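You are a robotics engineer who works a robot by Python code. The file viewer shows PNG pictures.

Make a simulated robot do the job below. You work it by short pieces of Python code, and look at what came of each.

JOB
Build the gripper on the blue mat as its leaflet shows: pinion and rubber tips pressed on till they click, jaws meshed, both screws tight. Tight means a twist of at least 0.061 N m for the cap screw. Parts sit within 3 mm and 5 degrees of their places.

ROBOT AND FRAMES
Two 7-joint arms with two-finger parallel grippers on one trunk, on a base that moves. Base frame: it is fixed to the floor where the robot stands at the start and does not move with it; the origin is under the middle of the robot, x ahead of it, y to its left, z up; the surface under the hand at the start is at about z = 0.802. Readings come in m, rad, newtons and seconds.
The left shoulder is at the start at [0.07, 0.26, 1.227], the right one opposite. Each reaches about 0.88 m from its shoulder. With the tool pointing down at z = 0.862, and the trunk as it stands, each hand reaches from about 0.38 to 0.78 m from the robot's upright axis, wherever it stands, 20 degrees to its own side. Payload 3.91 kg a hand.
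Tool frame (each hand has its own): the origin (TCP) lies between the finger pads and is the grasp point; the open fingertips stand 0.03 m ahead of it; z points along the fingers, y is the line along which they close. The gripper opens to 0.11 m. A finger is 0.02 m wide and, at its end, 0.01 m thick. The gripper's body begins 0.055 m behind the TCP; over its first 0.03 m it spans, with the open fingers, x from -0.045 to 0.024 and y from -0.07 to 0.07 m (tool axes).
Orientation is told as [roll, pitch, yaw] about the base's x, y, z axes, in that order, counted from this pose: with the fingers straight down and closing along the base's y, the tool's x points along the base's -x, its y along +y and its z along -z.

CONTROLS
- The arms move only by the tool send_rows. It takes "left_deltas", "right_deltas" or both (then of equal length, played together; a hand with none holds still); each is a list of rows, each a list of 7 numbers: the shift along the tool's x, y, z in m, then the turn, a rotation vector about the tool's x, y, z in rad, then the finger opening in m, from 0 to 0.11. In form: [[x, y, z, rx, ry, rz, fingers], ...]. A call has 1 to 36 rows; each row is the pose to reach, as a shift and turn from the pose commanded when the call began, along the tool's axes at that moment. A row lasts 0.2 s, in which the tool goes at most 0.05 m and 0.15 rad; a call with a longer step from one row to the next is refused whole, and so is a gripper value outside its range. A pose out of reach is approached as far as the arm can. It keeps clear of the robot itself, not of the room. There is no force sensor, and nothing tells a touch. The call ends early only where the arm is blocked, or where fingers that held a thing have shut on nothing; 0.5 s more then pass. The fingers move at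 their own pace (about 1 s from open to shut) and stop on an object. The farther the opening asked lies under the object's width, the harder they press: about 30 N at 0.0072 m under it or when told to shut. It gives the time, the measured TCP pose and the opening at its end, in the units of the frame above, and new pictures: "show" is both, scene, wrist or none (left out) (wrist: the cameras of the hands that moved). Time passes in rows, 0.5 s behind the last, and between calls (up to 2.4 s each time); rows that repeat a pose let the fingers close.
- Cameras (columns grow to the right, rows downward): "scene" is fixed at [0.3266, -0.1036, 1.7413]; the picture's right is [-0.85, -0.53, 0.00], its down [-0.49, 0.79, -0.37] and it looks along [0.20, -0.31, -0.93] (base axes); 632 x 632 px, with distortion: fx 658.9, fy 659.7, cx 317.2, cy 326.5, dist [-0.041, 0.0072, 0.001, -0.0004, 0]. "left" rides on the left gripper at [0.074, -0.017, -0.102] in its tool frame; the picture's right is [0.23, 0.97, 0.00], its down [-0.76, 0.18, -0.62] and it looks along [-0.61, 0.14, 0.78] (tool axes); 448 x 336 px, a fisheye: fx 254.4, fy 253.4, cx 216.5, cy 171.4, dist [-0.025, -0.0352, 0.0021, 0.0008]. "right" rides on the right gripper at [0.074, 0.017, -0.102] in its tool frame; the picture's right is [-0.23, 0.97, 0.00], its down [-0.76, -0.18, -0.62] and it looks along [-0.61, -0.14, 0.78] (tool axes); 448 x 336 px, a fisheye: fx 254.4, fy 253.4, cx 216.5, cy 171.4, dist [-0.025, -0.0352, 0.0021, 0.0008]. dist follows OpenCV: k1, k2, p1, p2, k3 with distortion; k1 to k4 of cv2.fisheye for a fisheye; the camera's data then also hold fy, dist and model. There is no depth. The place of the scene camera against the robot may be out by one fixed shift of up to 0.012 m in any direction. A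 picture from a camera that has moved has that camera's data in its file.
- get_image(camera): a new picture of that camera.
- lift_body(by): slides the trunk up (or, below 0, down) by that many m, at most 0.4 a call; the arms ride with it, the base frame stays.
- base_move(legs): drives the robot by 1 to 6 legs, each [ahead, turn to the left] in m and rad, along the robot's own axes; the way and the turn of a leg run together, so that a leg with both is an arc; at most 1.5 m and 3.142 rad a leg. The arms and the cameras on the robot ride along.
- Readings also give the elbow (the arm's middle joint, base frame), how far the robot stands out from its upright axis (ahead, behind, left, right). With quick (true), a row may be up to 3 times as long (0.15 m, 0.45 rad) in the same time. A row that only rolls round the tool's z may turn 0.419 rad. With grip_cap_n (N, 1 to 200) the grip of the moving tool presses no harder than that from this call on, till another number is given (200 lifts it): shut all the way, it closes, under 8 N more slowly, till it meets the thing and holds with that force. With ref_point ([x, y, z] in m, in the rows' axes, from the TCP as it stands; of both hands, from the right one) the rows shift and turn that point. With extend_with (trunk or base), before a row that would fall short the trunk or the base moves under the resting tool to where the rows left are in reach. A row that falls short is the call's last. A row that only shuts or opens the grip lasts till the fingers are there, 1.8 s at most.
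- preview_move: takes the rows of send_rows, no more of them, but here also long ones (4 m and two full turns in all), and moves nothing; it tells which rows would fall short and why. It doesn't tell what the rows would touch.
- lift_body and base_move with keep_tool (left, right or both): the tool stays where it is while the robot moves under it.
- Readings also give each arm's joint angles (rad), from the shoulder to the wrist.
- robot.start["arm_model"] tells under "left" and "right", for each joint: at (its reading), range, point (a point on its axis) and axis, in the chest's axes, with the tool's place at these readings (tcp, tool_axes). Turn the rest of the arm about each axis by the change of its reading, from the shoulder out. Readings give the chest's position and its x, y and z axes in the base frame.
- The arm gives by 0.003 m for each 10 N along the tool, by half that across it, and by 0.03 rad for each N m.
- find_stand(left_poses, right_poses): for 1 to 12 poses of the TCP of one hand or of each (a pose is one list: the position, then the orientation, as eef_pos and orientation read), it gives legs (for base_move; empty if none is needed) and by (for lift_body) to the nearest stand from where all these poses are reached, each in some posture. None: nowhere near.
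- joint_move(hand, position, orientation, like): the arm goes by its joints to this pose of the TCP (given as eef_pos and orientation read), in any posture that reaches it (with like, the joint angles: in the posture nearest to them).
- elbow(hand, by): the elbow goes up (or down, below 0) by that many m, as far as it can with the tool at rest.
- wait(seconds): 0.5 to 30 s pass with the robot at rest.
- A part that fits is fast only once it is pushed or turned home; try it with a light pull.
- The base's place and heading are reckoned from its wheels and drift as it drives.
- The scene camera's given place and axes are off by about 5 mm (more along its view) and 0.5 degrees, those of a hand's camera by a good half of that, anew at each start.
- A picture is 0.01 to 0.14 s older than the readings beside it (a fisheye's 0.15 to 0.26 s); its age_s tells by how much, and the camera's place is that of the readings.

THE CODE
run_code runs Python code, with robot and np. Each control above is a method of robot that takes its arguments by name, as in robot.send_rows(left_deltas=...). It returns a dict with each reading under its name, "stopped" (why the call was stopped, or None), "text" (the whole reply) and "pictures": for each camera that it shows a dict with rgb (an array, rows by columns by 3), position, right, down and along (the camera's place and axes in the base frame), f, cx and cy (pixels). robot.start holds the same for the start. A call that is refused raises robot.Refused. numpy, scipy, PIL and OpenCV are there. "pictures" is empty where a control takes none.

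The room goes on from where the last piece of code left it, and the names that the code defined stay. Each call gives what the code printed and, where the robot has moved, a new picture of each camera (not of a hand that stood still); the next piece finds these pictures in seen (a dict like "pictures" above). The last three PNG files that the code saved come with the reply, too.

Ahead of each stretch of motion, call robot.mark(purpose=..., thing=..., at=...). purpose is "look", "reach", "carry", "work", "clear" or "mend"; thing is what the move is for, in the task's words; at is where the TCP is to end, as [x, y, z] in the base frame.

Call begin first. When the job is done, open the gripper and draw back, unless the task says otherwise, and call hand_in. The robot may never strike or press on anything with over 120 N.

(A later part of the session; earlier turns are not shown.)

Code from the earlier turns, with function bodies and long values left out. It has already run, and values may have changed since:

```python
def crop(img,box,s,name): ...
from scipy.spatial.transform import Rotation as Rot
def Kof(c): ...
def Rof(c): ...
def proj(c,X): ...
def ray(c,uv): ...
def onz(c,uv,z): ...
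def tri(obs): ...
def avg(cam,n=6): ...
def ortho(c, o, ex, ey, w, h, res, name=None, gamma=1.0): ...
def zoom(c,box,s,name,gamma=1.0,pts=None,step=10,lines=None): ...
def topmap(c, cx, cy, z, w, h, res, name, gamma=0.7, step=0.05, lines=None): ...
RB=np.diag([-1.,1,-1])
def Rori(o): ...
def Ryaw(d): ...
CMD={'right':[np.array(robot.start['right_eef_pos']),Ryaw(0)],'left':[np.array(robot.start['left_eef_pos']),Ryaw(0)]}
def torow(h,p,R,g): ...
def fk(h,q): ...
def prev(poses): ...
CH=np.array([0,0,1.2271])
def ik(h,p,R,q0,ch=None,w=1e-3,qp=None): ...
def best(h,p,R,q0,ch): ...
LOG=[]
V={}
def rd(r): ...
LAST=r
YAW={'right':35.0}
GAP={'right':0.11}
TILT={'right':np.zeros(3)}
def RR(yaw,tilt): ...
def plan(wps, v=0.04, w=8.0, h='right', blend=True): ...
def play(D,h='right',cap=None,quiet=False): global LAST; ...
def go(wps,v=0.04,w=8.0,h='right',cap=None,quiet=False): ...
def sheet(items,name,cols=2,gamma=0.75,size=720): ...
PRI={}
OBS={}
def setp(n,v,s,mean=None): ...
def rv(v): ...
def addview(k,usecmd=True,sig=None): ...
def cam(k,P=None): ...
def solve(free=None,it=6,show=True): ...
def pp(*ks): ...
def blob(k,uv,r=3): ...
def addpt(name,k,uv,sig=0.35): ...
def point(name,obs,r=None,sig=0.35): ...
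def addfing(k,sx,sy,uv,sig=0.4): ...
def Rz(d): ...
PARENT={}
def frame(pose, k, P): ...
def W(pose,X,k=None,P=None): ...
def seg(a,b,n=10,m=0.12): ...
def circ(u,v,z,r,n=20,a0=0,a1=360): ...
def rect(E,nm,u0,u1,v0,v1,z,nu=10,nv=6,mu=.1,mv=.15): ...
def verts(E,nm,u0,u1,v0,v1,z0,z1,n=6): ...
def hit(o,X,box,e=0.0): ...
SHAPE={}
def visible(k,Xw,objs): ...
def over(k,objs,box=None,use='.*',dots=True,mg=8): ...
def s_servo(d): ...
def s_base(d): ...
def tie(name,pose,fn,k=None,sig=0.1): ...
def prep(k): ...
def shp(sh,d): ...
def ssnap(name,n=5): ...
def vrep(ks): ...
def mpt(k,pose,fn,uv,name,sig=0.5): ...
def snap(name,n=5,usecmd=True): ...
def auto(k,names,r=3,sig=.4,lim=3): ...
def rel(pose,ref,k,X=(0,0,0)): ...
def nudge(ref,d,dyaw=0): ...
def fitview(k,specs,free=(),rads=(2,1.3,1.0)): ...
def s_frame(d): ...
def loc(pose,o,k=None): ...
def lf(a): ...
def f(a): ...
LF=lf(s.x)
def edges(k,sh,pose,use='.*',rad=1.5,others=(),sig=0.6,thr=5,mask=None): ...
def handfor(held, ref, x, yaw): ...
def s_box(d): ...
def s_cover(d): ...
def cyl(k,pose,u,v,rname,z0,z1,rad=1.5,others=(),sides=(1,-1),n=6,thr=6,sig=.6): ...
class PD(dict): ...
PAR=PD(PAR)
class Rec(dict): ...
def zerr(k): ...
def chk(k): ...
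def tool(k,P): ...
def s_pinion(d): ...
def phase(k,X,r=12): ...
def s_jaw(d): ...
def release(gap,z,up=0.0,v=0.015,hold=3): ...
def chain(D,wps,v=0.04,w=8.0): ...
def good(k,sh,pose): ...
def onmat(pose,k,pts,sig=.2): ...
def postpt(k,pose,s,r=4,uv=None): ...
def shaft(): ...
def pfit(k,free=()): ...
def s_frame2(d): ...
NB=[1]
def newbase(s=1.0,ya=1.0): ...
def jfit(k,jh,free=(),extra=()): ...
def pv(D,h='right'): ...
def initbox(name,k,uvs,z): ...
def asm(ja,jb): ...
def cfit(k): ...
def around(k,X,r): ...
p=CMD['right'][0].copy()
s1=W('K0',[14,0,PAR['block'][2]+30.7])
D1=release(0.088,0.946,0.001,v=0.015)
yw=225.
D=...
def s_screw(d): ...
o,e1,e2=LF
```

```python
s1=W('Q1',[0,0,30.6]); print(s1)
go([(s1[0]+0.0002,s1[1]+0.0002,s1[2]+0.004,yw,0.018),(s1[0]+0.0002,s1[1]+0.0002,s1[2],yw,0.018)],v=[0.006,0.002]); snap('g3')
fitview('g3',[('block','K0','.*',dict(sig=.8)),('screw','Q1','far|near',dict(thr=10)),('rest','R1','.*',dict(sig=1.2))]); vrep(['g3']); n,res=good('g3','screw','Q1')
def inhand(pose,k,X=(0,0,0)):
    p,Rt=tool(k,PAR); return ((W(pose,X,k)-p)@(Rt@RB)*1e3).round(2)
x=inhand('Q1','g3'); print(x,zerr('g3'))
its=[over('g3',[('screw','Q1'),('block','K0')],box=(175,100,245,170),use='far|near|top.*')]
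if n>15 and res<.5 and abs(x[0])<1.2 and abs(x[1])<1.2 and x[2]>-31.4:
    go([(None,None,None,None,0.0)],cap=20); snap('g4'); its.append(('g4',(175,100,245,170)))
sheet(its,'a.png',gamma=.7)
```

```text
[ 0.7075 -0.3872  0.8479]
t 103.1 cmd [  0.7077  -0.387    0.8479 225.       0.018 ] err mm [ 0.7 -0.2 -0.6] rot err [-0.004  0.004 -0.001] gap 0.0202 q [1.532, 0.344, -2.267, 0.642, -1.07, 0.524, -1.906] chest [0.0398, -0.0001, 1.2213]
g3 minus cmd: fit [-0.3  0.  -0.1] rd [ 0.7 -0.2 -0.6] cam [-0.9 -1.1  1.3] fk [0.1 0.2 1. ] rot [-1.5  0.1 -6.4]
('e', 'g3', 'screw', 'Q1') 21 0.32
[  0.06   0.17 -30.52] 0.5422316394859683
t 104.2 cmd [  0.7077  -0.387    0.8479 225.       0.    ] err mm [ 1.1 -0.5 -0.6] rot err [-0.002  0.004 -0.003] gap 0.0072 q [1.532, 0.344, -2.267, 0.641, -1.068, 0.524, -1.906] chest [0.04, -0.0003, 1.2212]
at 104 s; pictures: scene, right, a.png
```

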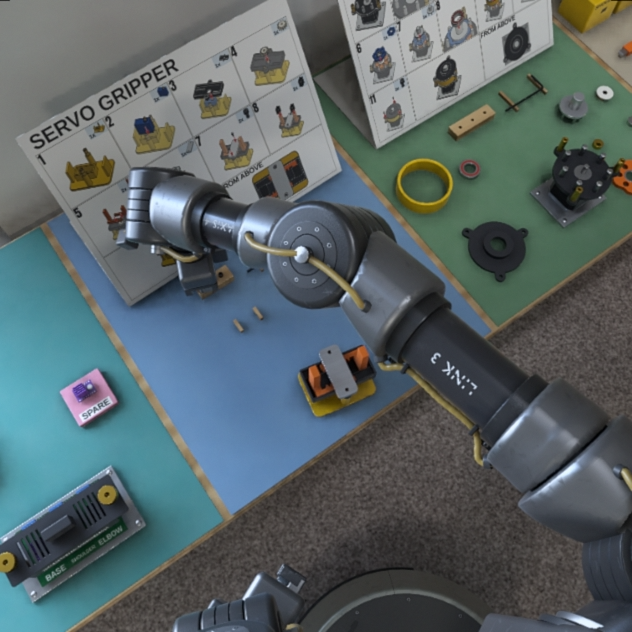

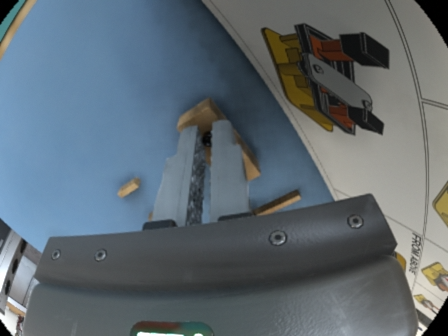

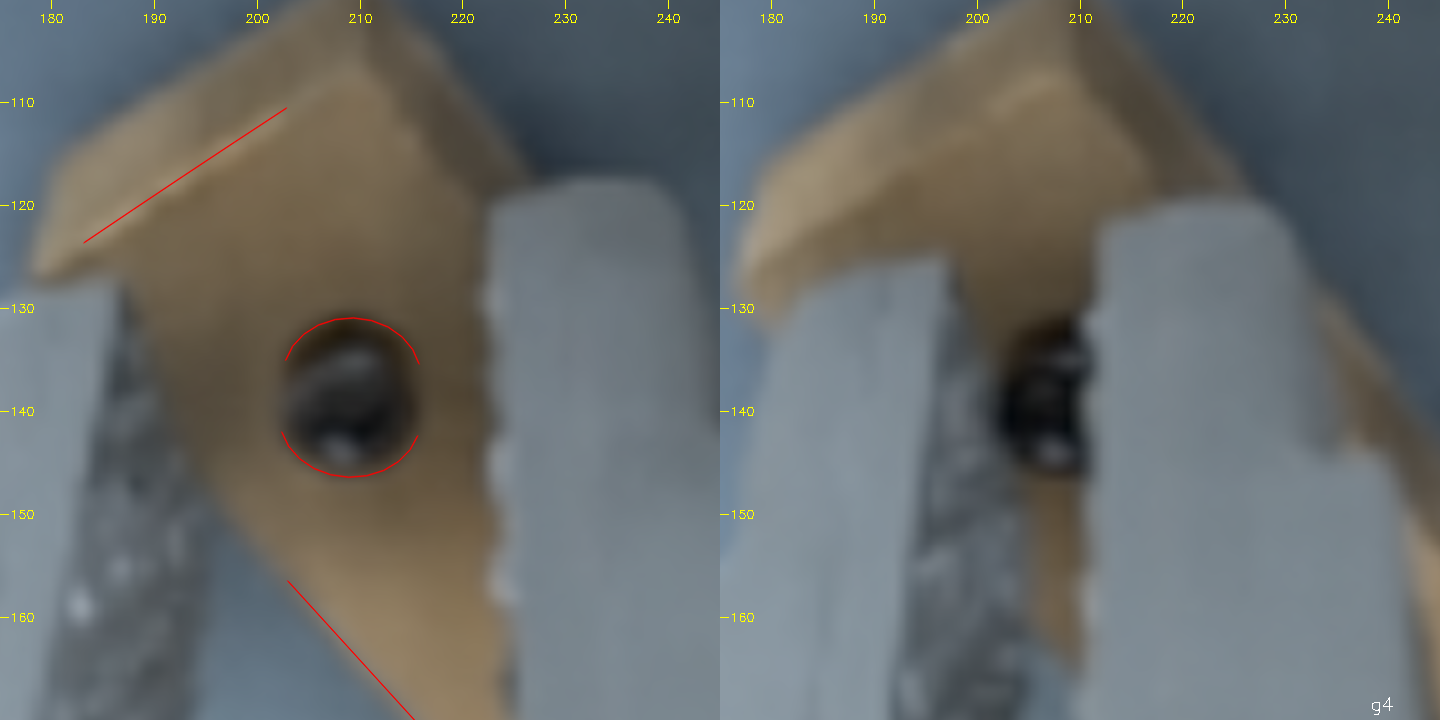

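```python
B,FR,PN=newbase(.6,.5)
def newparts(ja,jb,cv):
    j=NB[0]; out=[]
    for nm,old,par,s in (('JA',ja,FR,[.3,.3,.1,.4,.3,.3]),('JB',jb,FR,[.3,.3,.1,.4,.3,.3]),('CV',cv,B,[.4,.4,.1,.4,1e-4,1e-4])):
        n='%s_%d'%(nm,j); PARENT[n]=par; setp(n,PAR[old] if isinstance(old,str) else old,s); out.append(n)
    return out
JA,JB,CV=newparts('JA2','JB2',[0,0.2,55.8,-0.2,0,0])
def full(): return asm(JA,JB)[:1]*0+[('base',B,'plt.*'),('frame',FR,'(top|in|bot).*'),('jaw',JA,'.*',dict(sig=.8)),('jaw',JB,'.*',dict(sig=.8)),('cover',CV,'top.*|h.',dict(sig=.6))]
LM=[('tip','T1','.*',dict(sig=1.)),('tip','T2','.*',dict(sig=1.)),('rest','R1','top.*',dict(sig=1.2,thr=8)),('rest','R2','top.*',dict(sig=1.2,thr=8)),('block','K0','.*',dict(sig=1.))]
PAR['v_g1'][:]=[-.5,0,-3,0,0,0]
fitview('g1',full()+LM,[B,FR,JA,JB,CV],rads=(2.2,1.8,1.4,1.0)); vrep(['g1'])
def sfit(k,free):
    fitview(k,[('base',B,'plt.*',dict(sig=.8)),('frame',FR,'top.*',dict(sig=1.2,thr=12)),('jaw',JA,'top.*',dict(sig=.8)),('jaw',JB,'top.*',dict(sig=.8)),('cover',CV,'top.*',dict(sig=.8))],free,rads=(1.5,1.2,1.0))
sfit('S7',[B,CV]); solve([B,FR,JA,JB,CV,'v_g1']); pp(B,FR,JA,JB,CV)
PARENT['Qh']='hand'; setp('Qh',[0.1,0,-30.5,0,0,0],[.4,.2,.3,1e-4,1,3])
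t=W(B,[0,-30,62.5+22+30.5]); print(t)
robot.mark(purpose='carry',thing='first screw',at=W(B,[0,-30,98]).tolist())
p=CMD['right'][0].copy()
D=plan([(p[0],p[1],p[2]+0.016),(p[0]-0.003,p[1],p[2]+0.03),(p[0]-0.05,p[1]+0.002,0.92,238),(t[0]+0.015,t[1]-0.002,0.94,312),(t[0],t[1],0.932,315),(t[0],t[1],t[2],315)],v=[0.005,0.014,0.035,0.035,0.015,0.006],w=8.4)
assert pv(D); play(D); snap('g5')
fitview('g5',full()+LM); vrep(['g5'])
sheet([over('g5',[(s[0],s[1]) for s in full()]),over('g5',[('screw','Qh'),('cover',CV)],box=(180,95,240,155))],'a.png',gamma=.7)
```

```text
g1 minus cmd: fit [-0.8 -0.5 -4.1] rd [ 0.3 -0.   0.1] cam [-1.7 -0.3  1.6] fk [-0.4 -0.5  1.4] rot [-0.3 -2.3 -1.6]
rms 0.34 n 576
B5 [ 453.6  -362.88    0.     55.71    0.      0.  ] +- [0.18 0.17 0.   0.2  0.   0.  ]
FR5 [-0.12  0.35 41.72 -0.46  0.    0.  ] +- [0.16 0.16 0.05 0.21 0.   0.  ]
JA_5 [-36.22   0.38   4.68 180.02   0.09  -0.27] +- [0.16 0.15 0.1  0.34 0.17 0.18]
JB_5 [36.47  0.35  4.59  0.52 -0.   -0.45] +- [0.19 0.16 0.1  0.29 0.2  0.21]
CV_5 [ 0.12  0.34 55.82 -0.32  0.    0.  ] +- [0.17 0.18 0.1  0.24 0.   0.  ]
[ 0.4784 -0.3798  0.9165]
every row is in reach
t 108.4 cmd [  0.4784  -0.3798   0.9165 315.       0.    ] err mm [ 1.6 -0.4 -0.2] rot err [-0.001  0.001 -0.006] gap 0.0071 q [1.885, 0.93, -2.21, 2.051, -1.148, -0.007, -2.864] chest [0.0403, -0.0004, 1.2219]
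g5 minus cmd: fit [-0.2  0.4  1.1] rd [ 1.6 -0.4 -0.2] cam [ 0.4 -0.1  0. ] fk [0.9 0.4 0.7] rot [-2.2  1.3 -5.4]
at 108 s; pictures: scene, right, a.png
```

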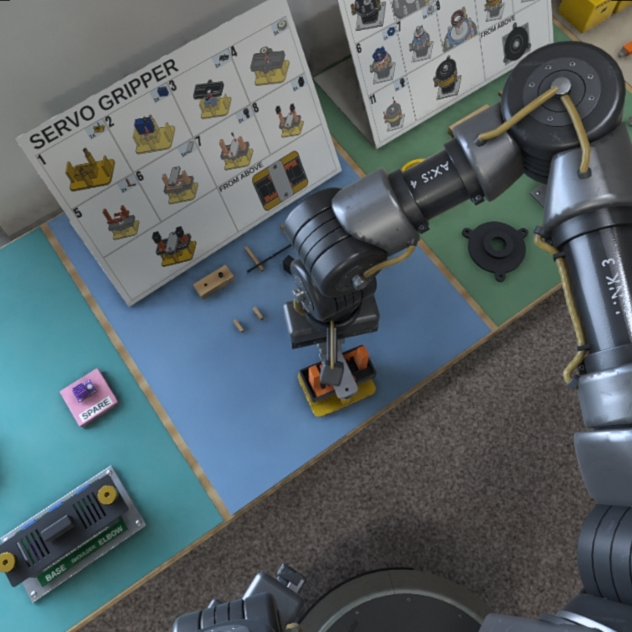

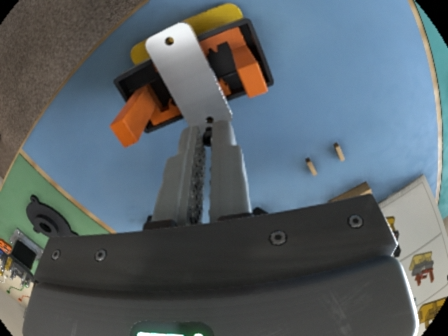

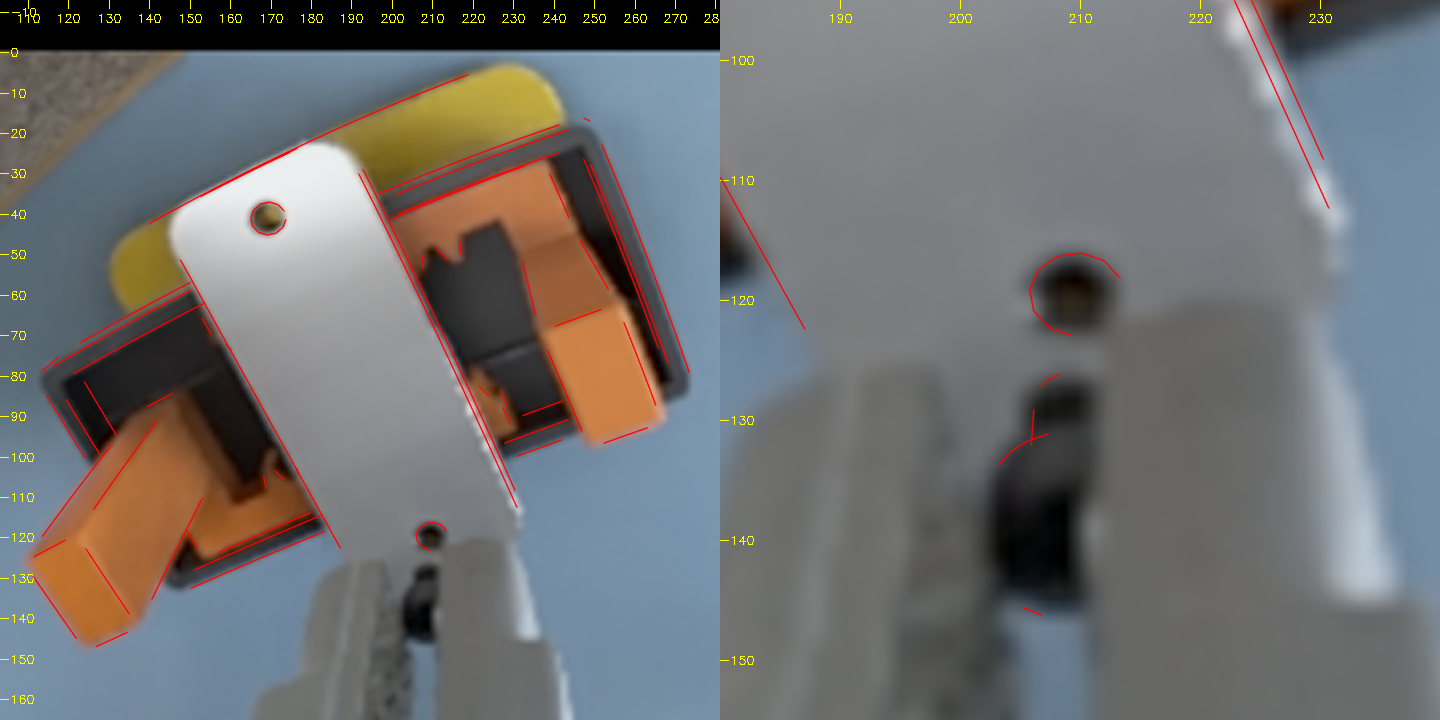

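```python
def qfit(k,q='Qh',free=(),quiet=False):
    fitview(k,full()+LM,free)
    if not quiet: vrep([k])
    x,a=rel(q,B,k); print(k,'head',x,'tip',rel(q,B,k,[0,0,-10])[0],'zerr',round(zerr(k),1),'gap',V[k]['rd']['g']); return rel(q,B,k,[0,0,-10])[0]
x=qfit('g5'); print(rel(CV,B,None,[0,-30,6.7]))
tg=np.array([0,-29.9,64.0]); d=tg-x
go([nudge(B,[d[0]*.8,d[1]*.8,d[2]+4]),nudge(B,[d[0]*.8,d[1]*.8,d[2]])],v=[0.003,0.002]); snap('g6'); x=qfit('g6')
sheet([over('g6',[(s[0],s[1]) for s in full()]),over('g6',[('screw','Qh'),('cover',CV)],box=(180,95,240,155))],'a.png',gamma=.7)
```

```text
g5 minus cmd: fit [-0.2  0.4  1.1] rd [ 1.6 -0.4 -0.2] cam [ 0.4 -0.1  0. ] fk [0.9 0.4 0.7] rot [-2.2  1.3 -5.4]
g5 head [  0.07 -29.71  85.58] tip [  0.05 -29.71  75.58] zerr 0.2 gap 0.0071
(array([ -0.04, -29.66,  62.52]), array([-0.32,  0.  ,  0.  ]))
t 109.9 cmd [  0.4785  -0.3799   0.9049 315.       0.    ] err mm [-0.2  0.5  0.2] rot err [-0.002 -0.001 -0.006] gap 0.0071 q [1.855, 0.929, -2.213, 2.04, -1.131, -0.028, -2.871] chest [0.04, -0.0004, 1.2219]
g6 minus cmd: fit [-0.7  0.7  0.3] rd [-0.2  0.5  0.2] cam [-0.  -0.3  0.6] fk [-0.6 -0.1  0.8] rot [-3.4  1.8 -6.1]
g6 head [ -0.02 -29.3   73.22] tip [ -0.06 -29.3   63.22] zerr 0.5 gap 0.0071
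at 110 s; pictures: scene, right, a.png
```

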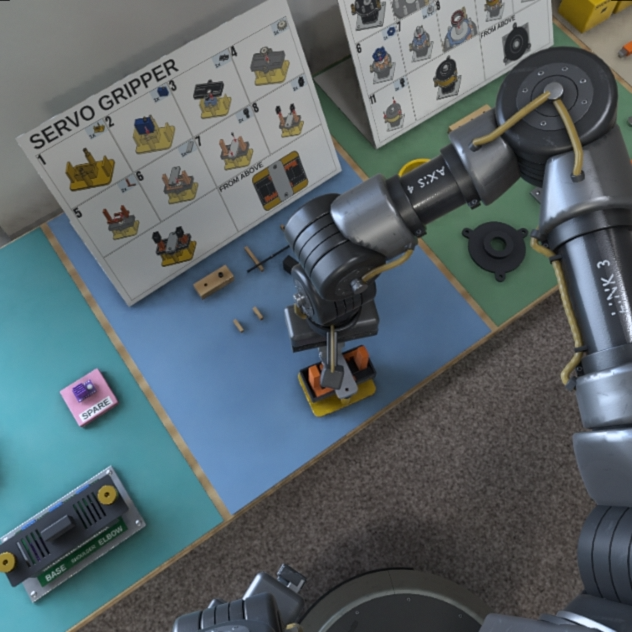

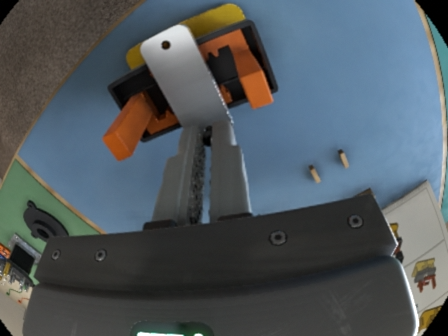

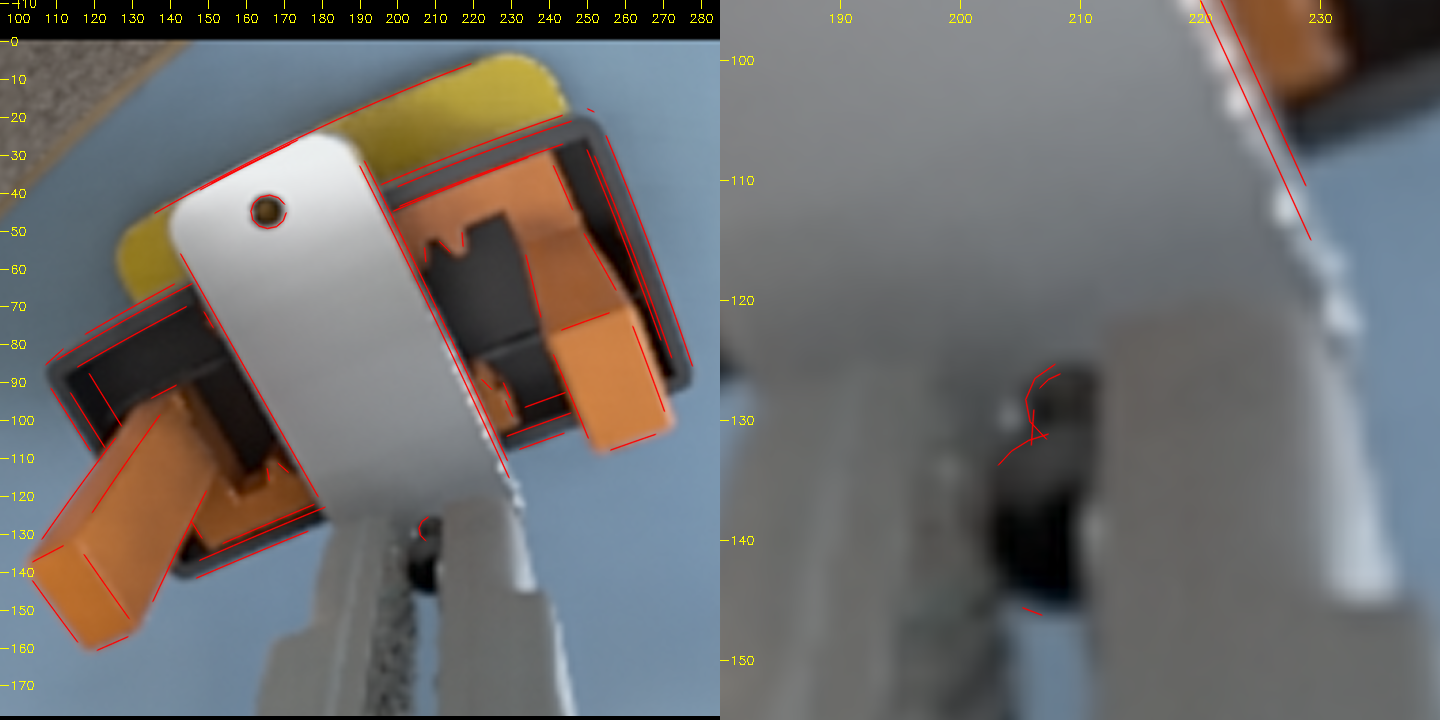

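```python
go([nudge(B,[0,-0.35,-0.4]),nudge(B,[0,-0.35,-2.6])],v=[0.0005,0.001]); snap('g7'); x=qfit('g7'); its=[over('g7',[('screw','Qh'),('cover',CV)],box=(180,95,240,155))]
if x[2]<61.6:
    go([nudge(B,[0,np.clip(-30-x[1],-.3,.3)*.6,57.0-x[2]])],v=0.001); snap('g8'); x=qfit('g8'); its.append(over('g8',[('screw','Qh'),('cover',CV)],box=(180,95,240,155)))
sheet(its,'a.png',gamma=.7)
```

```text
t 110.9 cmd [  0.4788  -0.3801   0.9023 315.       0.    ] err mm [-0.1 -0.2  0.1] rot err [-0.001  0.001 -0.006] gap 0.0071 q [1.848, 0.929, -2.213, 2.035, -1.127, -0.033, -2.875] chest [0.04, -0.0004, 1.2219]
g7 minus cmd: fit [-0.7  0.3  1. ] rd [-0.1 -0.2  0.1] cam [-0.2 -0.6 -0.1] fk [-0.4 -0.5  0.8] rot [-2.8  1.9 -6.2]
g7 head [ -0.33 -29.87  71.35] tip [ -0.36 -29.87  61.35] zerr 0.2 gap 0.0071
t 112.2 cmd [  0.4788  -0.3801   0.8979 315.       0.    ] err mm [-0.3 -0.2  0.7] rot err [-0.002  0.001  0.   ] gap 0.0071 q [1.801, 0.941, -2.154, 2.025, -1.159, -0.047, -2.892] chest [0.039, -0.0005, 1.2218]
g8 minus cmd: fit [-0.4  0.4  0.3] rd [-0.3 -0.2  0.7] cam [ 0.6 -0.3  0.3] fk [-0.8 -0.5  0.8] rot [-3.8  1.9 -6.2]
g8 head [ -0.05 -30.13  66.27] tip [ -0.09 -30.13  56.27] zerr 0.6 gap 0.0071
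at 112 s; pictures: scene, right, a.png
```

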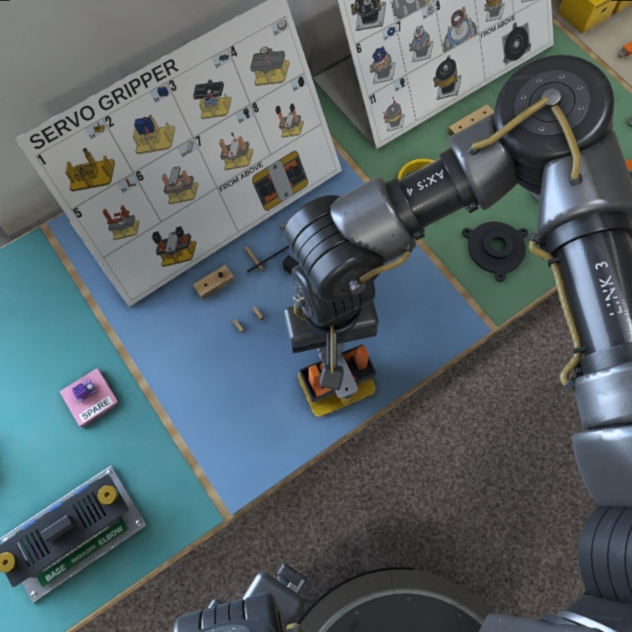

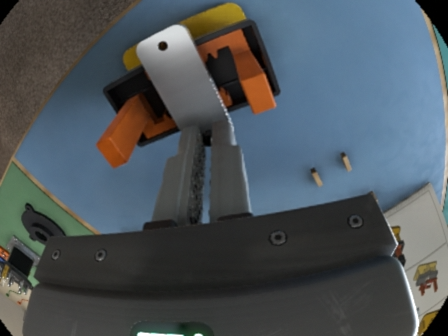

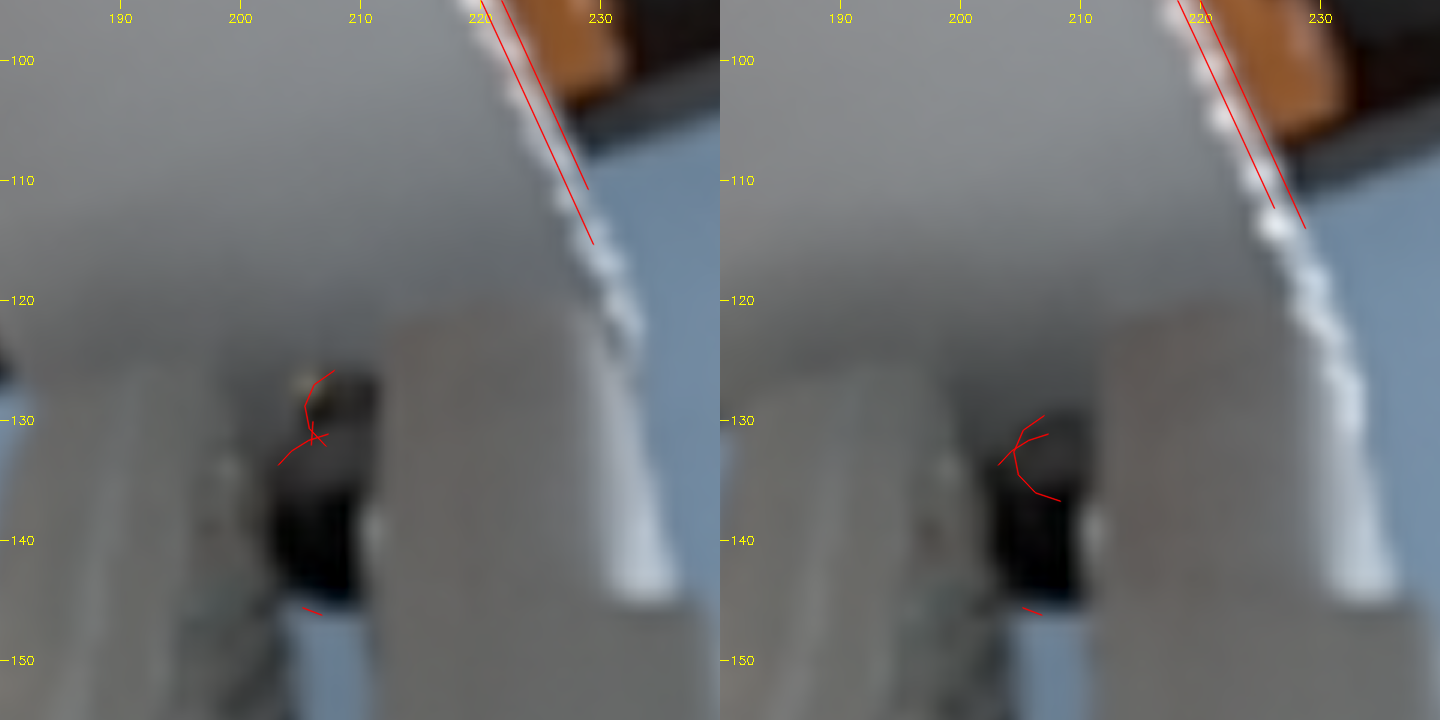

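```python
go([nudge(B,[0,0,-3.2])],v=0.001); snap('g9'); x=qfit('g9')
sheet([over('g9',[('screw','Qh'),('cover',CV)],box=(180,105,240,165)),('g9',(180,105,240,165))],'a.png',gamma=.6)
print(LAST['text'])
```

```text
t 113.1 cmd [  0.4788  -0.3801   0.8947 315.       0.    ] err mm [-0.3  0.   3.7] rot err [-0.004 -0.001  0.001] gap 0.0071 q [1.799, 0.939, -2.154, 2.025, -1.159, -0.051, -2.894] chest [0.0389, -0.0005, 1.2215]
g9 minus cmd: fit [-0.4  0.5  3.4] rd [-0.3  0.   3.7] cam [-1.1 -0.8  4.3] fk [-0.5 -0.4  3.4] rot [-4.5 -0.1  0.9]
g9 head [ -0.   -30.12  66.21] tip [ -0.04 -30.15  56.21] zerr 3.8 gap 0.0071
t: 113.1
left_eef_pos: [0.3541, -0.0371, 1.0522]
left_orientation: [-0.001, 0.0, 0.001]
left_finger_gap: 0.1099
left_joint angles: [2.105, -0.145, -1.714, 2.135, -1.094, 0.328, -2.391]
left_elbow: [0.4301, 0.1758, 1.4073]
right_eef_pos: [0.4785, -0.3801, 0.8984]
right_orientation: [-0.002, -0.003, -0.784]
right_finger_gap: 0.0071
right_joint angles: [1.799, 0.939, -2.154, 2.025, -1.159, -0.051, -2.894]
right_elbow: [0.3502, -0.5502, 1.2608]
right joints allow a turn about the tool's z of: [5.934, 0.0]
trunk travel left (down, up): [-0.732, 0.208]
robot x, y, heading: [0.0387, -0.0001, -0.002]
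stands out: [0.499, 0.284, 0.325, 0.63]
chest position: [0.0389, -0.0005, 1.2215]
chest axes: [[1.0, 0.0002, 0.0005], [-0.0002, 1.0, 0.0], [-0.0005, 0.0, 1.0]]
at 113 s; pictures: scene, a.png
```

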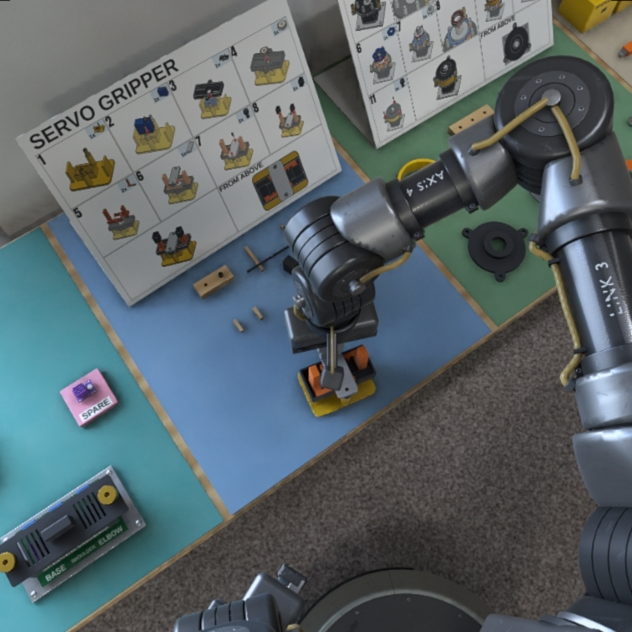

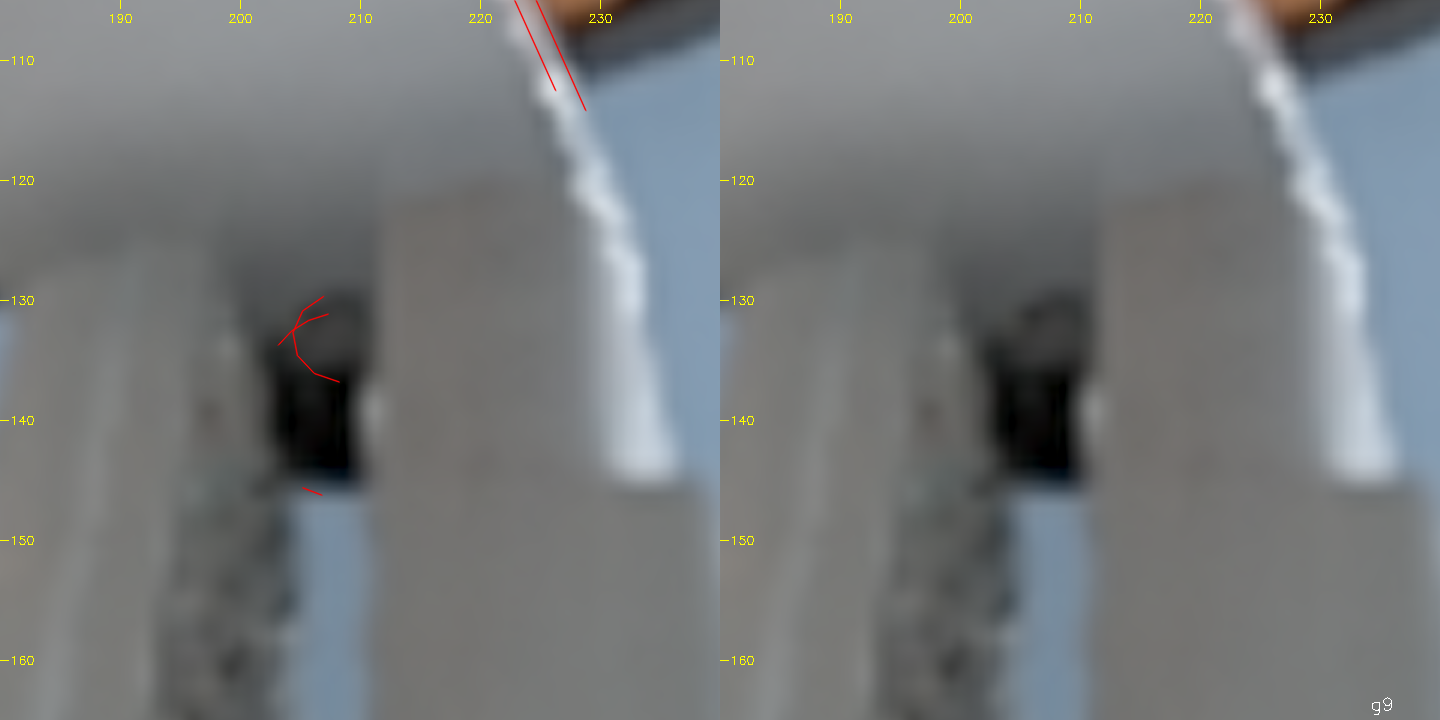

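```python
robot.mark(purpose='work',thing='first screw',at=CMD['right'][0].tolist())
def basecheck(k):
    # pose of the base against the still landmarks in view k
    fitview(k,LM)
    sv=PAR[B].copy(); 
D=plan([nudge(B,[0,0,1.0],-8)],v=0.002,w=8.4); D=chain(D,[(None,None,None,147)],w=20)
play(D); snap('g10'); x=qfit('g10')
sheet([over('g10',[(s[0],s[1]) for s in full()]),('g10',(180,105,240,165))],'a.png',gamma=.6)
```

```text
t 115.4 cmd [  0.4788  -0.3801   0.8957 147.       0.    ] err mm [-0.   1.7  2.3] rot err [ 0.    -0.004  0.001] gap 0.0071 q [1.689, 0.976, -1.983, 2.018, -1.257, -0.075, 0.021] chest [0.0384, 0.0002, 1.2228]
g10 minus cmd: fit [-0.7 -0.5  1.6] rd [-0.   1.7  2.3] cam [-1.  -0.6  3.1] fk [-1.5  0.4  2.3] rot [ 0.9 -0.8 20.8]
g10 head [ -0.78 -30.17  65.4 ] tip [ -0.77 -30.17  55.4 ] zerr 2.5 gap 0.0071
at 115 s; pictures: scene, right, a.png
```

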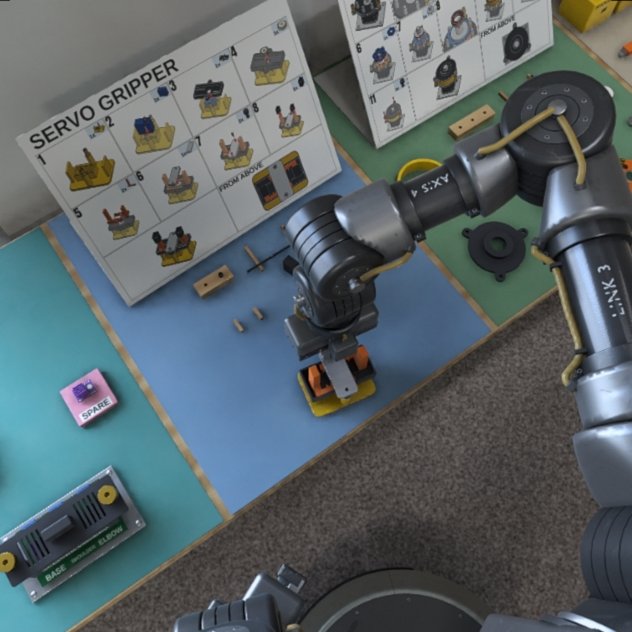

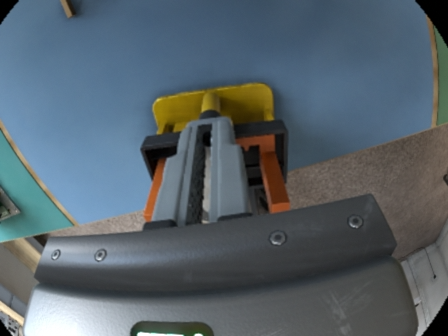

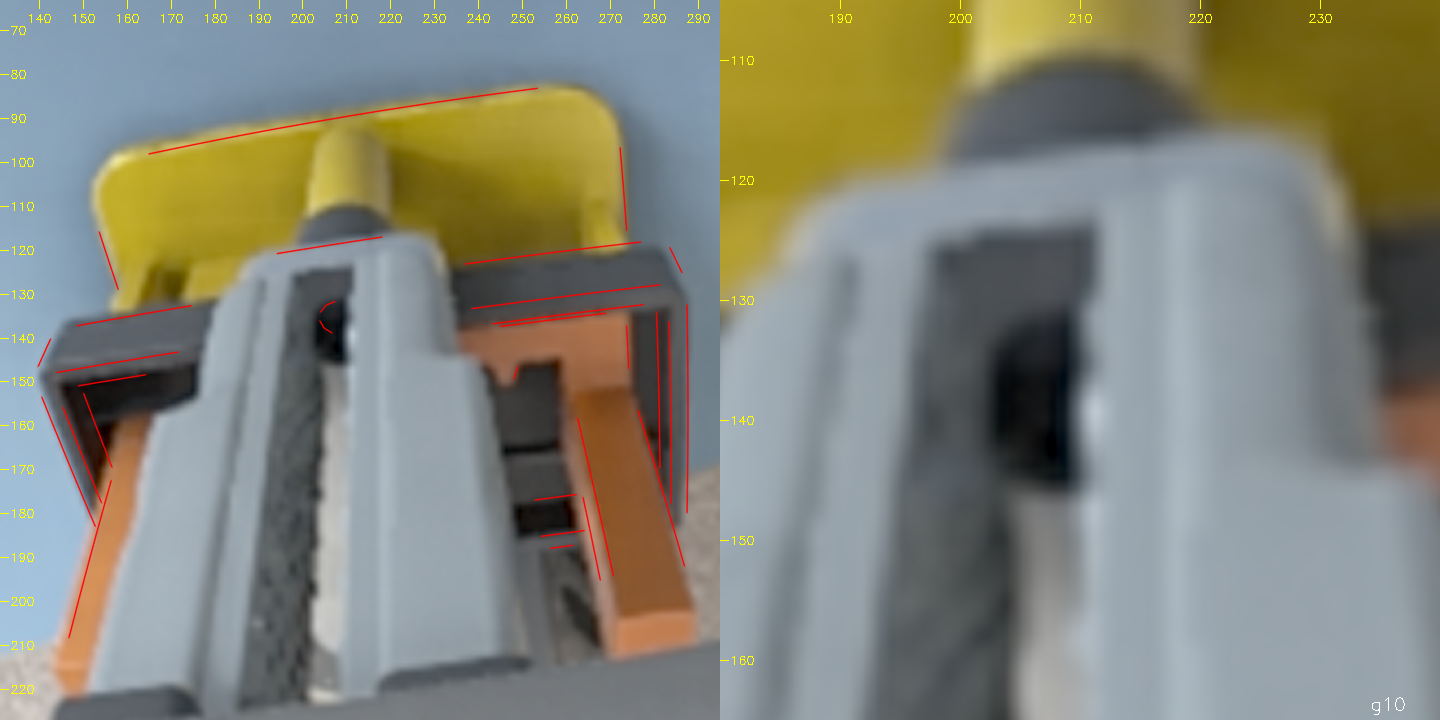

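```python
BV={}; CUR=[B]
def frame(pose,k,P):
    if pose==B: pose=BV.get(k,B) if k is not None else CUR[0]
    a=P[pose]; R=Rz(a[3])@rv(np.radians([a[4],a[5],0])); t=a[:3].copy(); par=PARENT.get(pose,'mat')
    if par=='mat': t=t+[0,0,P['mat'][0]]
    elif par=='hand':
        p,Rt=tool(k,P); Rh=Rt@RB; t=p*1e3+Rh@t; R=Rh@R
    elif par!='world':
        t0,R0_=frame(par,k,P); t=t0+R0_@t; R=R0_@R
    return t,R
def hand_hides(k,Xw):
    p,Rt=tool(k,PAR); o=(cam(k)['position']-p)@Rt*1e3; X=(Xw-p)@Rt*1e3; g=V[V[k]['tv']]['rd']['g']*500; m=np.zeros(len(X),bool)
    for b in [(-12,12,-g-18,g+18,-55,30),(-47,27,-max(62,g+20),max(62,g+20),-115,-53),(-55,55,-55,55,-330,-100),(40,100,-5,45,-135,-85)]: m|=hit(o,X,b,2.0)
    return m
_vis=visible
def visible(k,Xw,objs):
    ok=_vis(k,Xw,objs)
    if V[k]['model']!='fisheye' and 'tv' in V[k]: ok&=~hand_hides(k,Xw)
    return ok
def track(k,q='Qh',post=-1,rads=(2.5,1.8,1.3,1.0)):
    if k not in V: snap(k)
    s='S_'+k; ssnap(s); V[s]['tv']=k; n='B_'+k; setp(n,PAR[CUR[0]],[1,1,1e-4,2,1e-4,1e-4]); BV[k]=BV[s]=n; CUR[0]=n
    for rad in rads:
        fitview(s,[('base',B,'plt.*',dict(sig=.7)),('frame',FR,'top.*',dict(sig=1.2,thr=12)),('jaw',JA,'top.*',dict(sig=.8)),('jaw',JB,'top.*',dict(sig=.8)),('cover',CV,'top.*',dict(sig=.8))],[n],rads=(rad,))
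    b0=PAR[n].copy(); PAR['v_'+k][:]=0
    fitview(k,full()+LM,[n],rads=rads)
    vrep([k]); print(k,'base scene',b0[[0,1,3]].round(2),'joint',PAR[n][[0,1,3]].round(2),'head',rel(q,B,k)[0],'zerr',round(zerr(k),1),'gap',V[k]['rd']['g'])
    return rel(q,B,k)[0]
def show(k,name='a.png'):
    ob=[(s[0],s[1]) for s in full()]
    sheet([over(k,ob),(k,(180,105,240,165)),over('S_'+k,ob,box=(285,325,390,430))],name,cols=3,gamma=.6,size=520)
track('g10')
if abs(PAR[CUR[0]][3]-55.7)<3:
    go([(None,None,None,-13)],w=20); track('g11'); show('g11')
else: show('g10')
```

```text
g10 minus cmd: fit [-0.7 -0.7  1.7] rd [-0.   1.7  2.3] cam [-1.  -0.6  3.1] fk [-1.5  0.4  2.3] rot [ 0.9 -1.6 17.3]
g10 base scene [ 453.97 -362.78   55.63] joint [ 453.97 -362.94   54.24] head [ -0.37 -29.96  65.51] zerr 2.5 gap 0.0071
t 117.4 cmd [  0.4788  -0.3801   0.8957 -13.       0.    ] err mm [0.5 1.6 1.9] rot err [-0.001 -0.001 -0.001] gap 0.0071 q [1.656, 0.983, -1.927, 2.014, -1.292, -0.079, 2.812] chest [0.0394, -0.0004, 1.2219]
g11 minus cmd: fit [-0.8  0.1  1.5] rd [0.5 1.6 1.9] cam [0.2 0.2 2.2] fk [ 0.1 -0.3  2.5] rot [ 0.8 -0.8 19.5]
g11 base scene [ 453.95 -362.61   55.07] joint [ 453.82 -362.45   53.97] head [  0.09 -30.09  65.32] zerr 2.2 gap 0.0071
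at 117 s; pictures: scene, right, a.png
```

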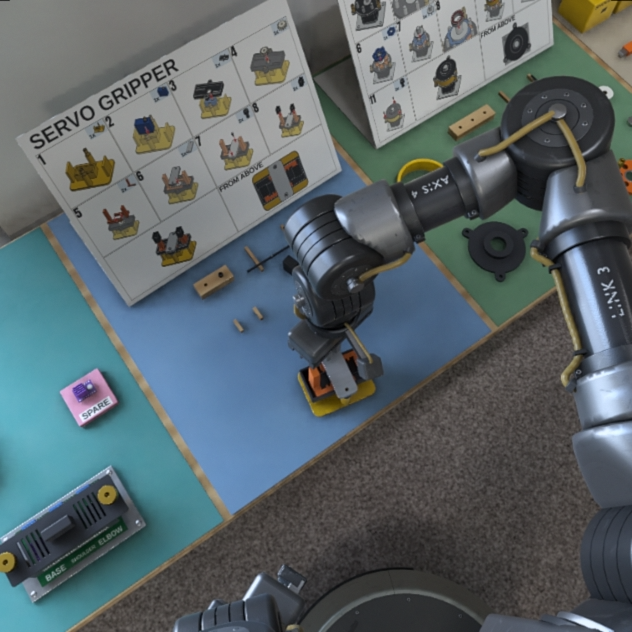

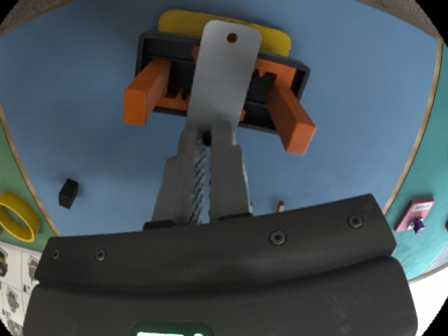

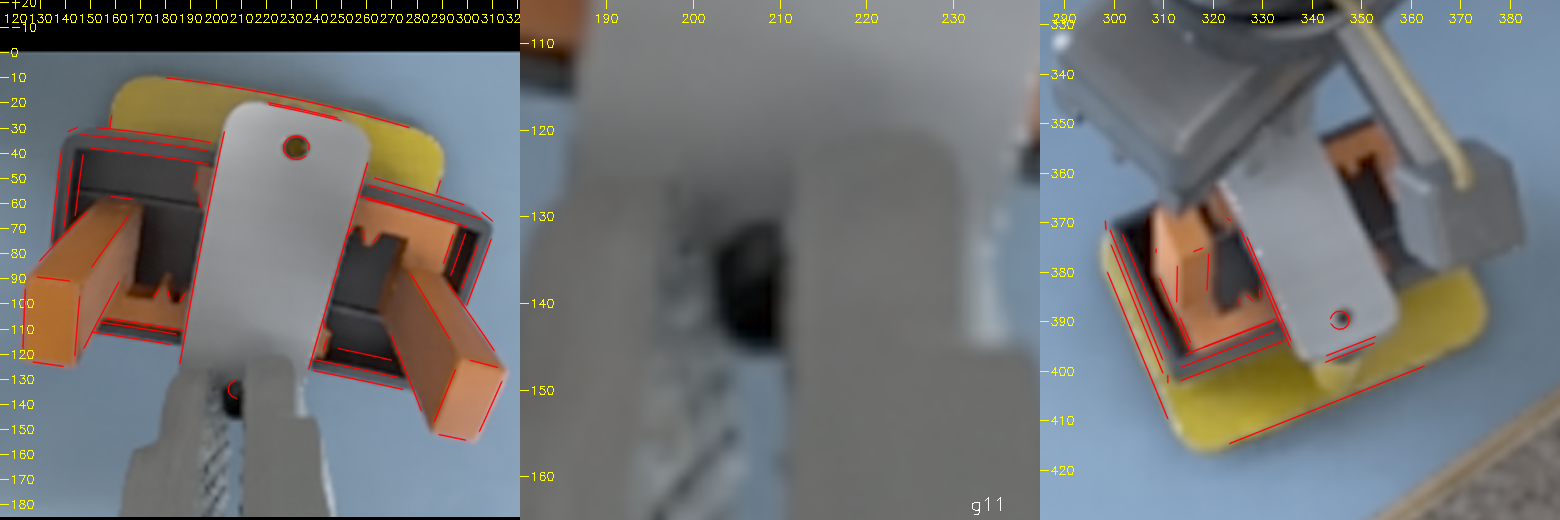

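```python
def play(D,h='right',cap=None,quiet=False):
    global LAST
    for i in range(0,len(D),36):
        part=D[i:i+36]; rows=[]
        for s in part:
            row=torow(h,s[:3],RR(s[3],np.r_[s[5:7],0]),s[4])
            if not s[5:7].any() and not TILT[h].any(): row[3:6]=[0.,0.,float(-np.radians(s[3]-YAW[h]))]
            rows.append(row)
        kw={h+'_deltas':rows}
        if cap is not None: kw['grip_cap_n']=cap
        r=robot.send_rows(**kw); LAST=r; s=part[-1]
        CMD[h]=[s[:3].copy(),RR(s[3],np.r_[s[5:7],0])]; YAW[h]=s[3]; GAP[h]=s[4]; TILT[h]=np.r_[s[5:7],0]
        LOG.append((s.copy(),rd(r)))
        extra=[k for k in r if k not in robot.start]
        if r['stopped'] or extra:
            print('!!',r['stopped'],{k:r[k] for k in extra}); print(r['text'])
            if r['stopped']: raise RuntimeError('stopped')
    if not quiet:
        print('t',r['t'],'cmd',s[:5],'err mm',((np.array(r[h+'_eef_pos'])-s[:3])*1000).round(1),'rot err',Rot.from_matrix(Rori(r[h+'_orientation'])@CMD[h][1].T).as_rotvec().round(3),'gap',r[h+'_finger_gap'],'q',r[h+'_joint angles'])
    return r
def track(k,q='Qh',rads=(2.5,1.8,1.3,1.0),seed=(0,)):
    if k not in V: snap(k)
    PRI['v_'+k][1][5]=30
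    s='S_'+k; ssnap(s); V[s]['tv']=k; n='B_'+k; setp(n,PAR[CUR[0]],[1,1,1e-4,2,1e-4,1e-4]); BV[k]=BV[s]=n; CUR[0]=n
    for rad in rads:
        fitview(s,[('base',B,'plt.*',dict(sig=.7)),('frame',FR,'top.*',dict(sig=1.2,thr=12)),('jaw',JA,'top.*',dict(sig=.8)),('jaw',JB,'top.*',dict(sig=.8)),('cover',CV,'top.*',dict(sig=.8))],[n],rads=(rad,))
    b0=PAR[n].copy(); PAR['v_'+k][:]=0
    fitview(k,full()+LM,[],rads=(4,3,2)); fitview(k,full()+LM,[n],rads=rads[1:])
    vrep([k]); print(k,'base scene',b0[[0,1,3]].round(2),'joint',PAR[n][[0,1,3]].round(2),'head',rel(q,B,k)[0],'zerr',round(zerr(k),1),'gap',V[k]['rd']['g'])
    return rel(q,B,k)[0]
def roll(y1,w=23.5,D=None):
    s=np.r_[CMD['right'][0],YAW['right'],GAP['right'],0,0] if D is None else D[-1].copy()
    d=y1-s[3]; e=np.sign(d)*5; n=int(np.ceil(abs(d-e)/w)); R=np.tile(s,(n+1,1)); R[:,3]=np.r_[np.linspace(s[3],y1-e,n+1)[1:],y1]
    return R if D is None else np.vstack([D,R])
def grip(gap,D=None):
    s=np.r_[CMD['right'][0],YAW['right'],GAP['right'],0,0] if D is None else D[-1].copy(); s[4]=gap
    return s[None] if D is None else np.vstack([D,s])
track('g11b')
D=plan([nudge(B,[0,0,1.2])]); D=grip(0.016,D); D=roll(311,D=D); play(D); track('g12'); show('g12')
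```

```text
g11b minus cmd: fit [0.  0.5 1.6] rd [0.5 1.6 1.9] cam [0.2 0.2 2.2] fk [ 0.1 -0.3  2.5] rot [-0.1 -1.3 47.4]
g11b base scene [ 453.97 -362.6    55.05] joint [ 454.17 -362.7    55.56] head [  0.1  -30.07  65.4 ] zerr 2.2 gap 0.0071
t 121.3 cmd [  0.4788  -0.3801   0.8969 311.       0.016 ] err mm [0.6 0.2 0.7] rot err [-0.002 -0.001  0.006] gap 0.016 q [1.806, 0.939, -2.169, 2.025, -1.145, -0.049, -2.829]
g12 minus cmd: fit [-0.1  0.3 -0.4] rd [0.6 0.2 0.7] cam [-0.7 -1.8  0.6] fk [-0.  -0.6  0.5] rot [ -1.1  -0.9 -19.7]
g12 base scene [ 453.86 -362.7    55.64] joint [ 453.86 -362.83   55.62] head [ -0.04 -30.23  64.52] zerr 0.6 gap 0.016
at 121 s; pictures: scene, right, a.png
```

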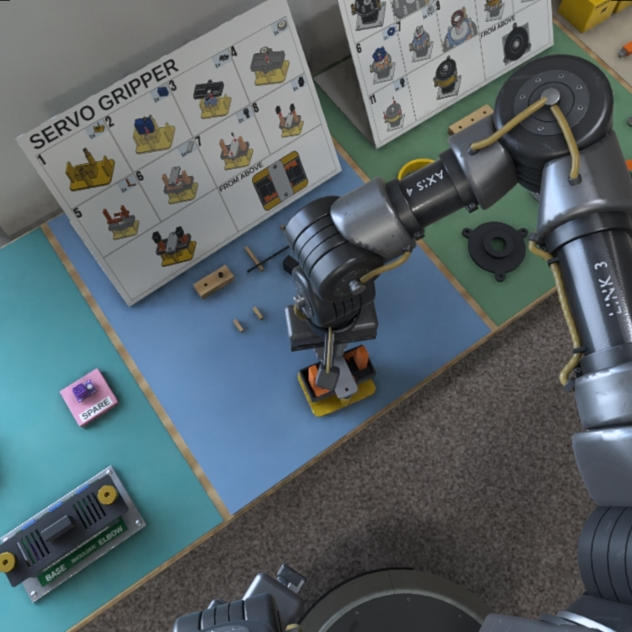

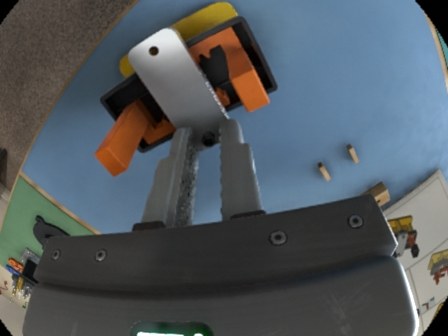

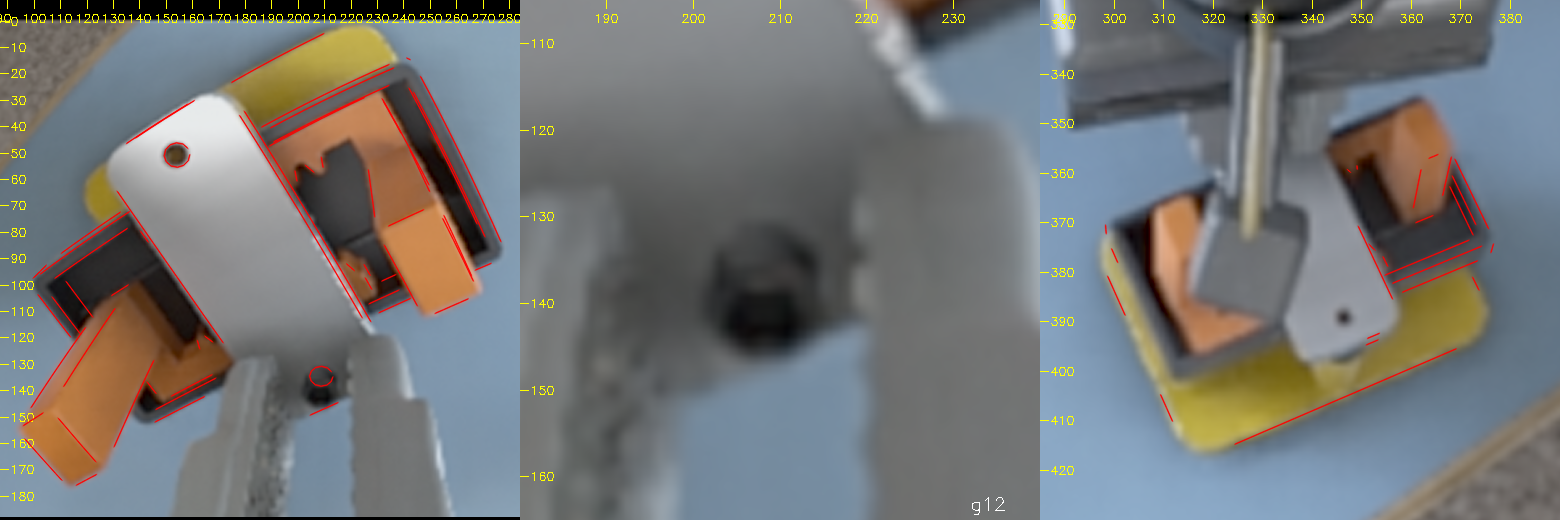

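```python
def headz(k,s=-1,z0=64):
    n='Q_'+k; PARENT[n]=B; setp(n,[0,s*30,z0,np.degrees(V[k]['rd']['o'][2])-PAR[CUR[0]][3],0,0],[.15,.05,3,1e-4,1e-4,1e-4])
    for rad in (2.5,1.5,1.0):
        edges(k,'screw',n,'far',rad,thr=6); solve([n],show=False)
    print(k,'head underside at',PAR[n][:3].round(2),'in hand',inhand(n,k)); return PAR[n][2]
headz('g12')
def stroke(name,q,press,sink,cap=20,y0=311,y1=-15,s=-1):
    D=grip(0.0); D=chain(D,[nudge(B,[0,0,-press],-8)],w=8.4); D=roll(y1,D=D); play(D,cap=cap); track(name+'a',q)
    assert abs(PAR[CUR[0]][3]-YB)<3
    D=plan([nudge(B,[0,0,press-sink])]); D=grip(0.016,D); D=roll(y0,D=D); play(D); track(name+'b',q); return headz(name+'b',s)
YB=55.6
stroke('h1','Qh',1.6,0.5)
sheet([over(k,[('screw','Q_'+k)],use='far|near',box=(188,120,228,160)) for k in ('g12','h1b')],'a.png',gamma=.5)
```

```text
g12 head underside at [ -0.01 -30.    65.23] in hand [ -0.12  -0.04 -29.8 ]
t 125.5 cmd [  0.4788  -0.3801   0.8953 -15.       0.    ] err mm [0.5 0.2 0.7] rot err [ 0.002 -0.004 -0.002] gap 0.0078 q [1.674, 0.984, -1.944, 2.019, -1.283, -0.075, 2.85]
h1a minus cmd: fit [0.2 0.2 0.8] rd [0.5 0.2 0.7] cam [-0.6 -1.5  0.8] fk [0.4 0.3 1.3] rot [-4.1 -6.1 43.6]
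h1a base scene [ 453.86 -362.68   54.91] joint [ 454.05 -362.95   55.22] head [  0.31 -30.53  64.13] zerr 0.9 gap 0.0078
t 129.5 cmd [  0.4788  -0.3801   0.8964 311.       0.016 ] err mm [ 1.1  0.3 -1.1] rot err [ 0.002 -0.006  0.007] gap 0.0164 q [1.798, 0.944, -2.157, 2.028, -1.15, -0.056, -2.831]
h1b minus cmd: fit [-0.9  0.7 -0.6] rd [ 1.1  0.3 -1.1] cam [-0.4 -0.7  0.4] fk [-0.7  0.6  0.3] rot [ -0.2  -3.  -27.1]
h1b base scene [ 453.73 -362.94   55.47] joint [ 453.86 -363.13   55.15] head [  0.38 -29.27  63.9 ] zerr -0.1 gap 0.0164
h1b head underside at [ -0.03 -30.    64.66] in hand [  0.92  -0.19 -29.74]
at 130 s; pictures: scene, a.png
```

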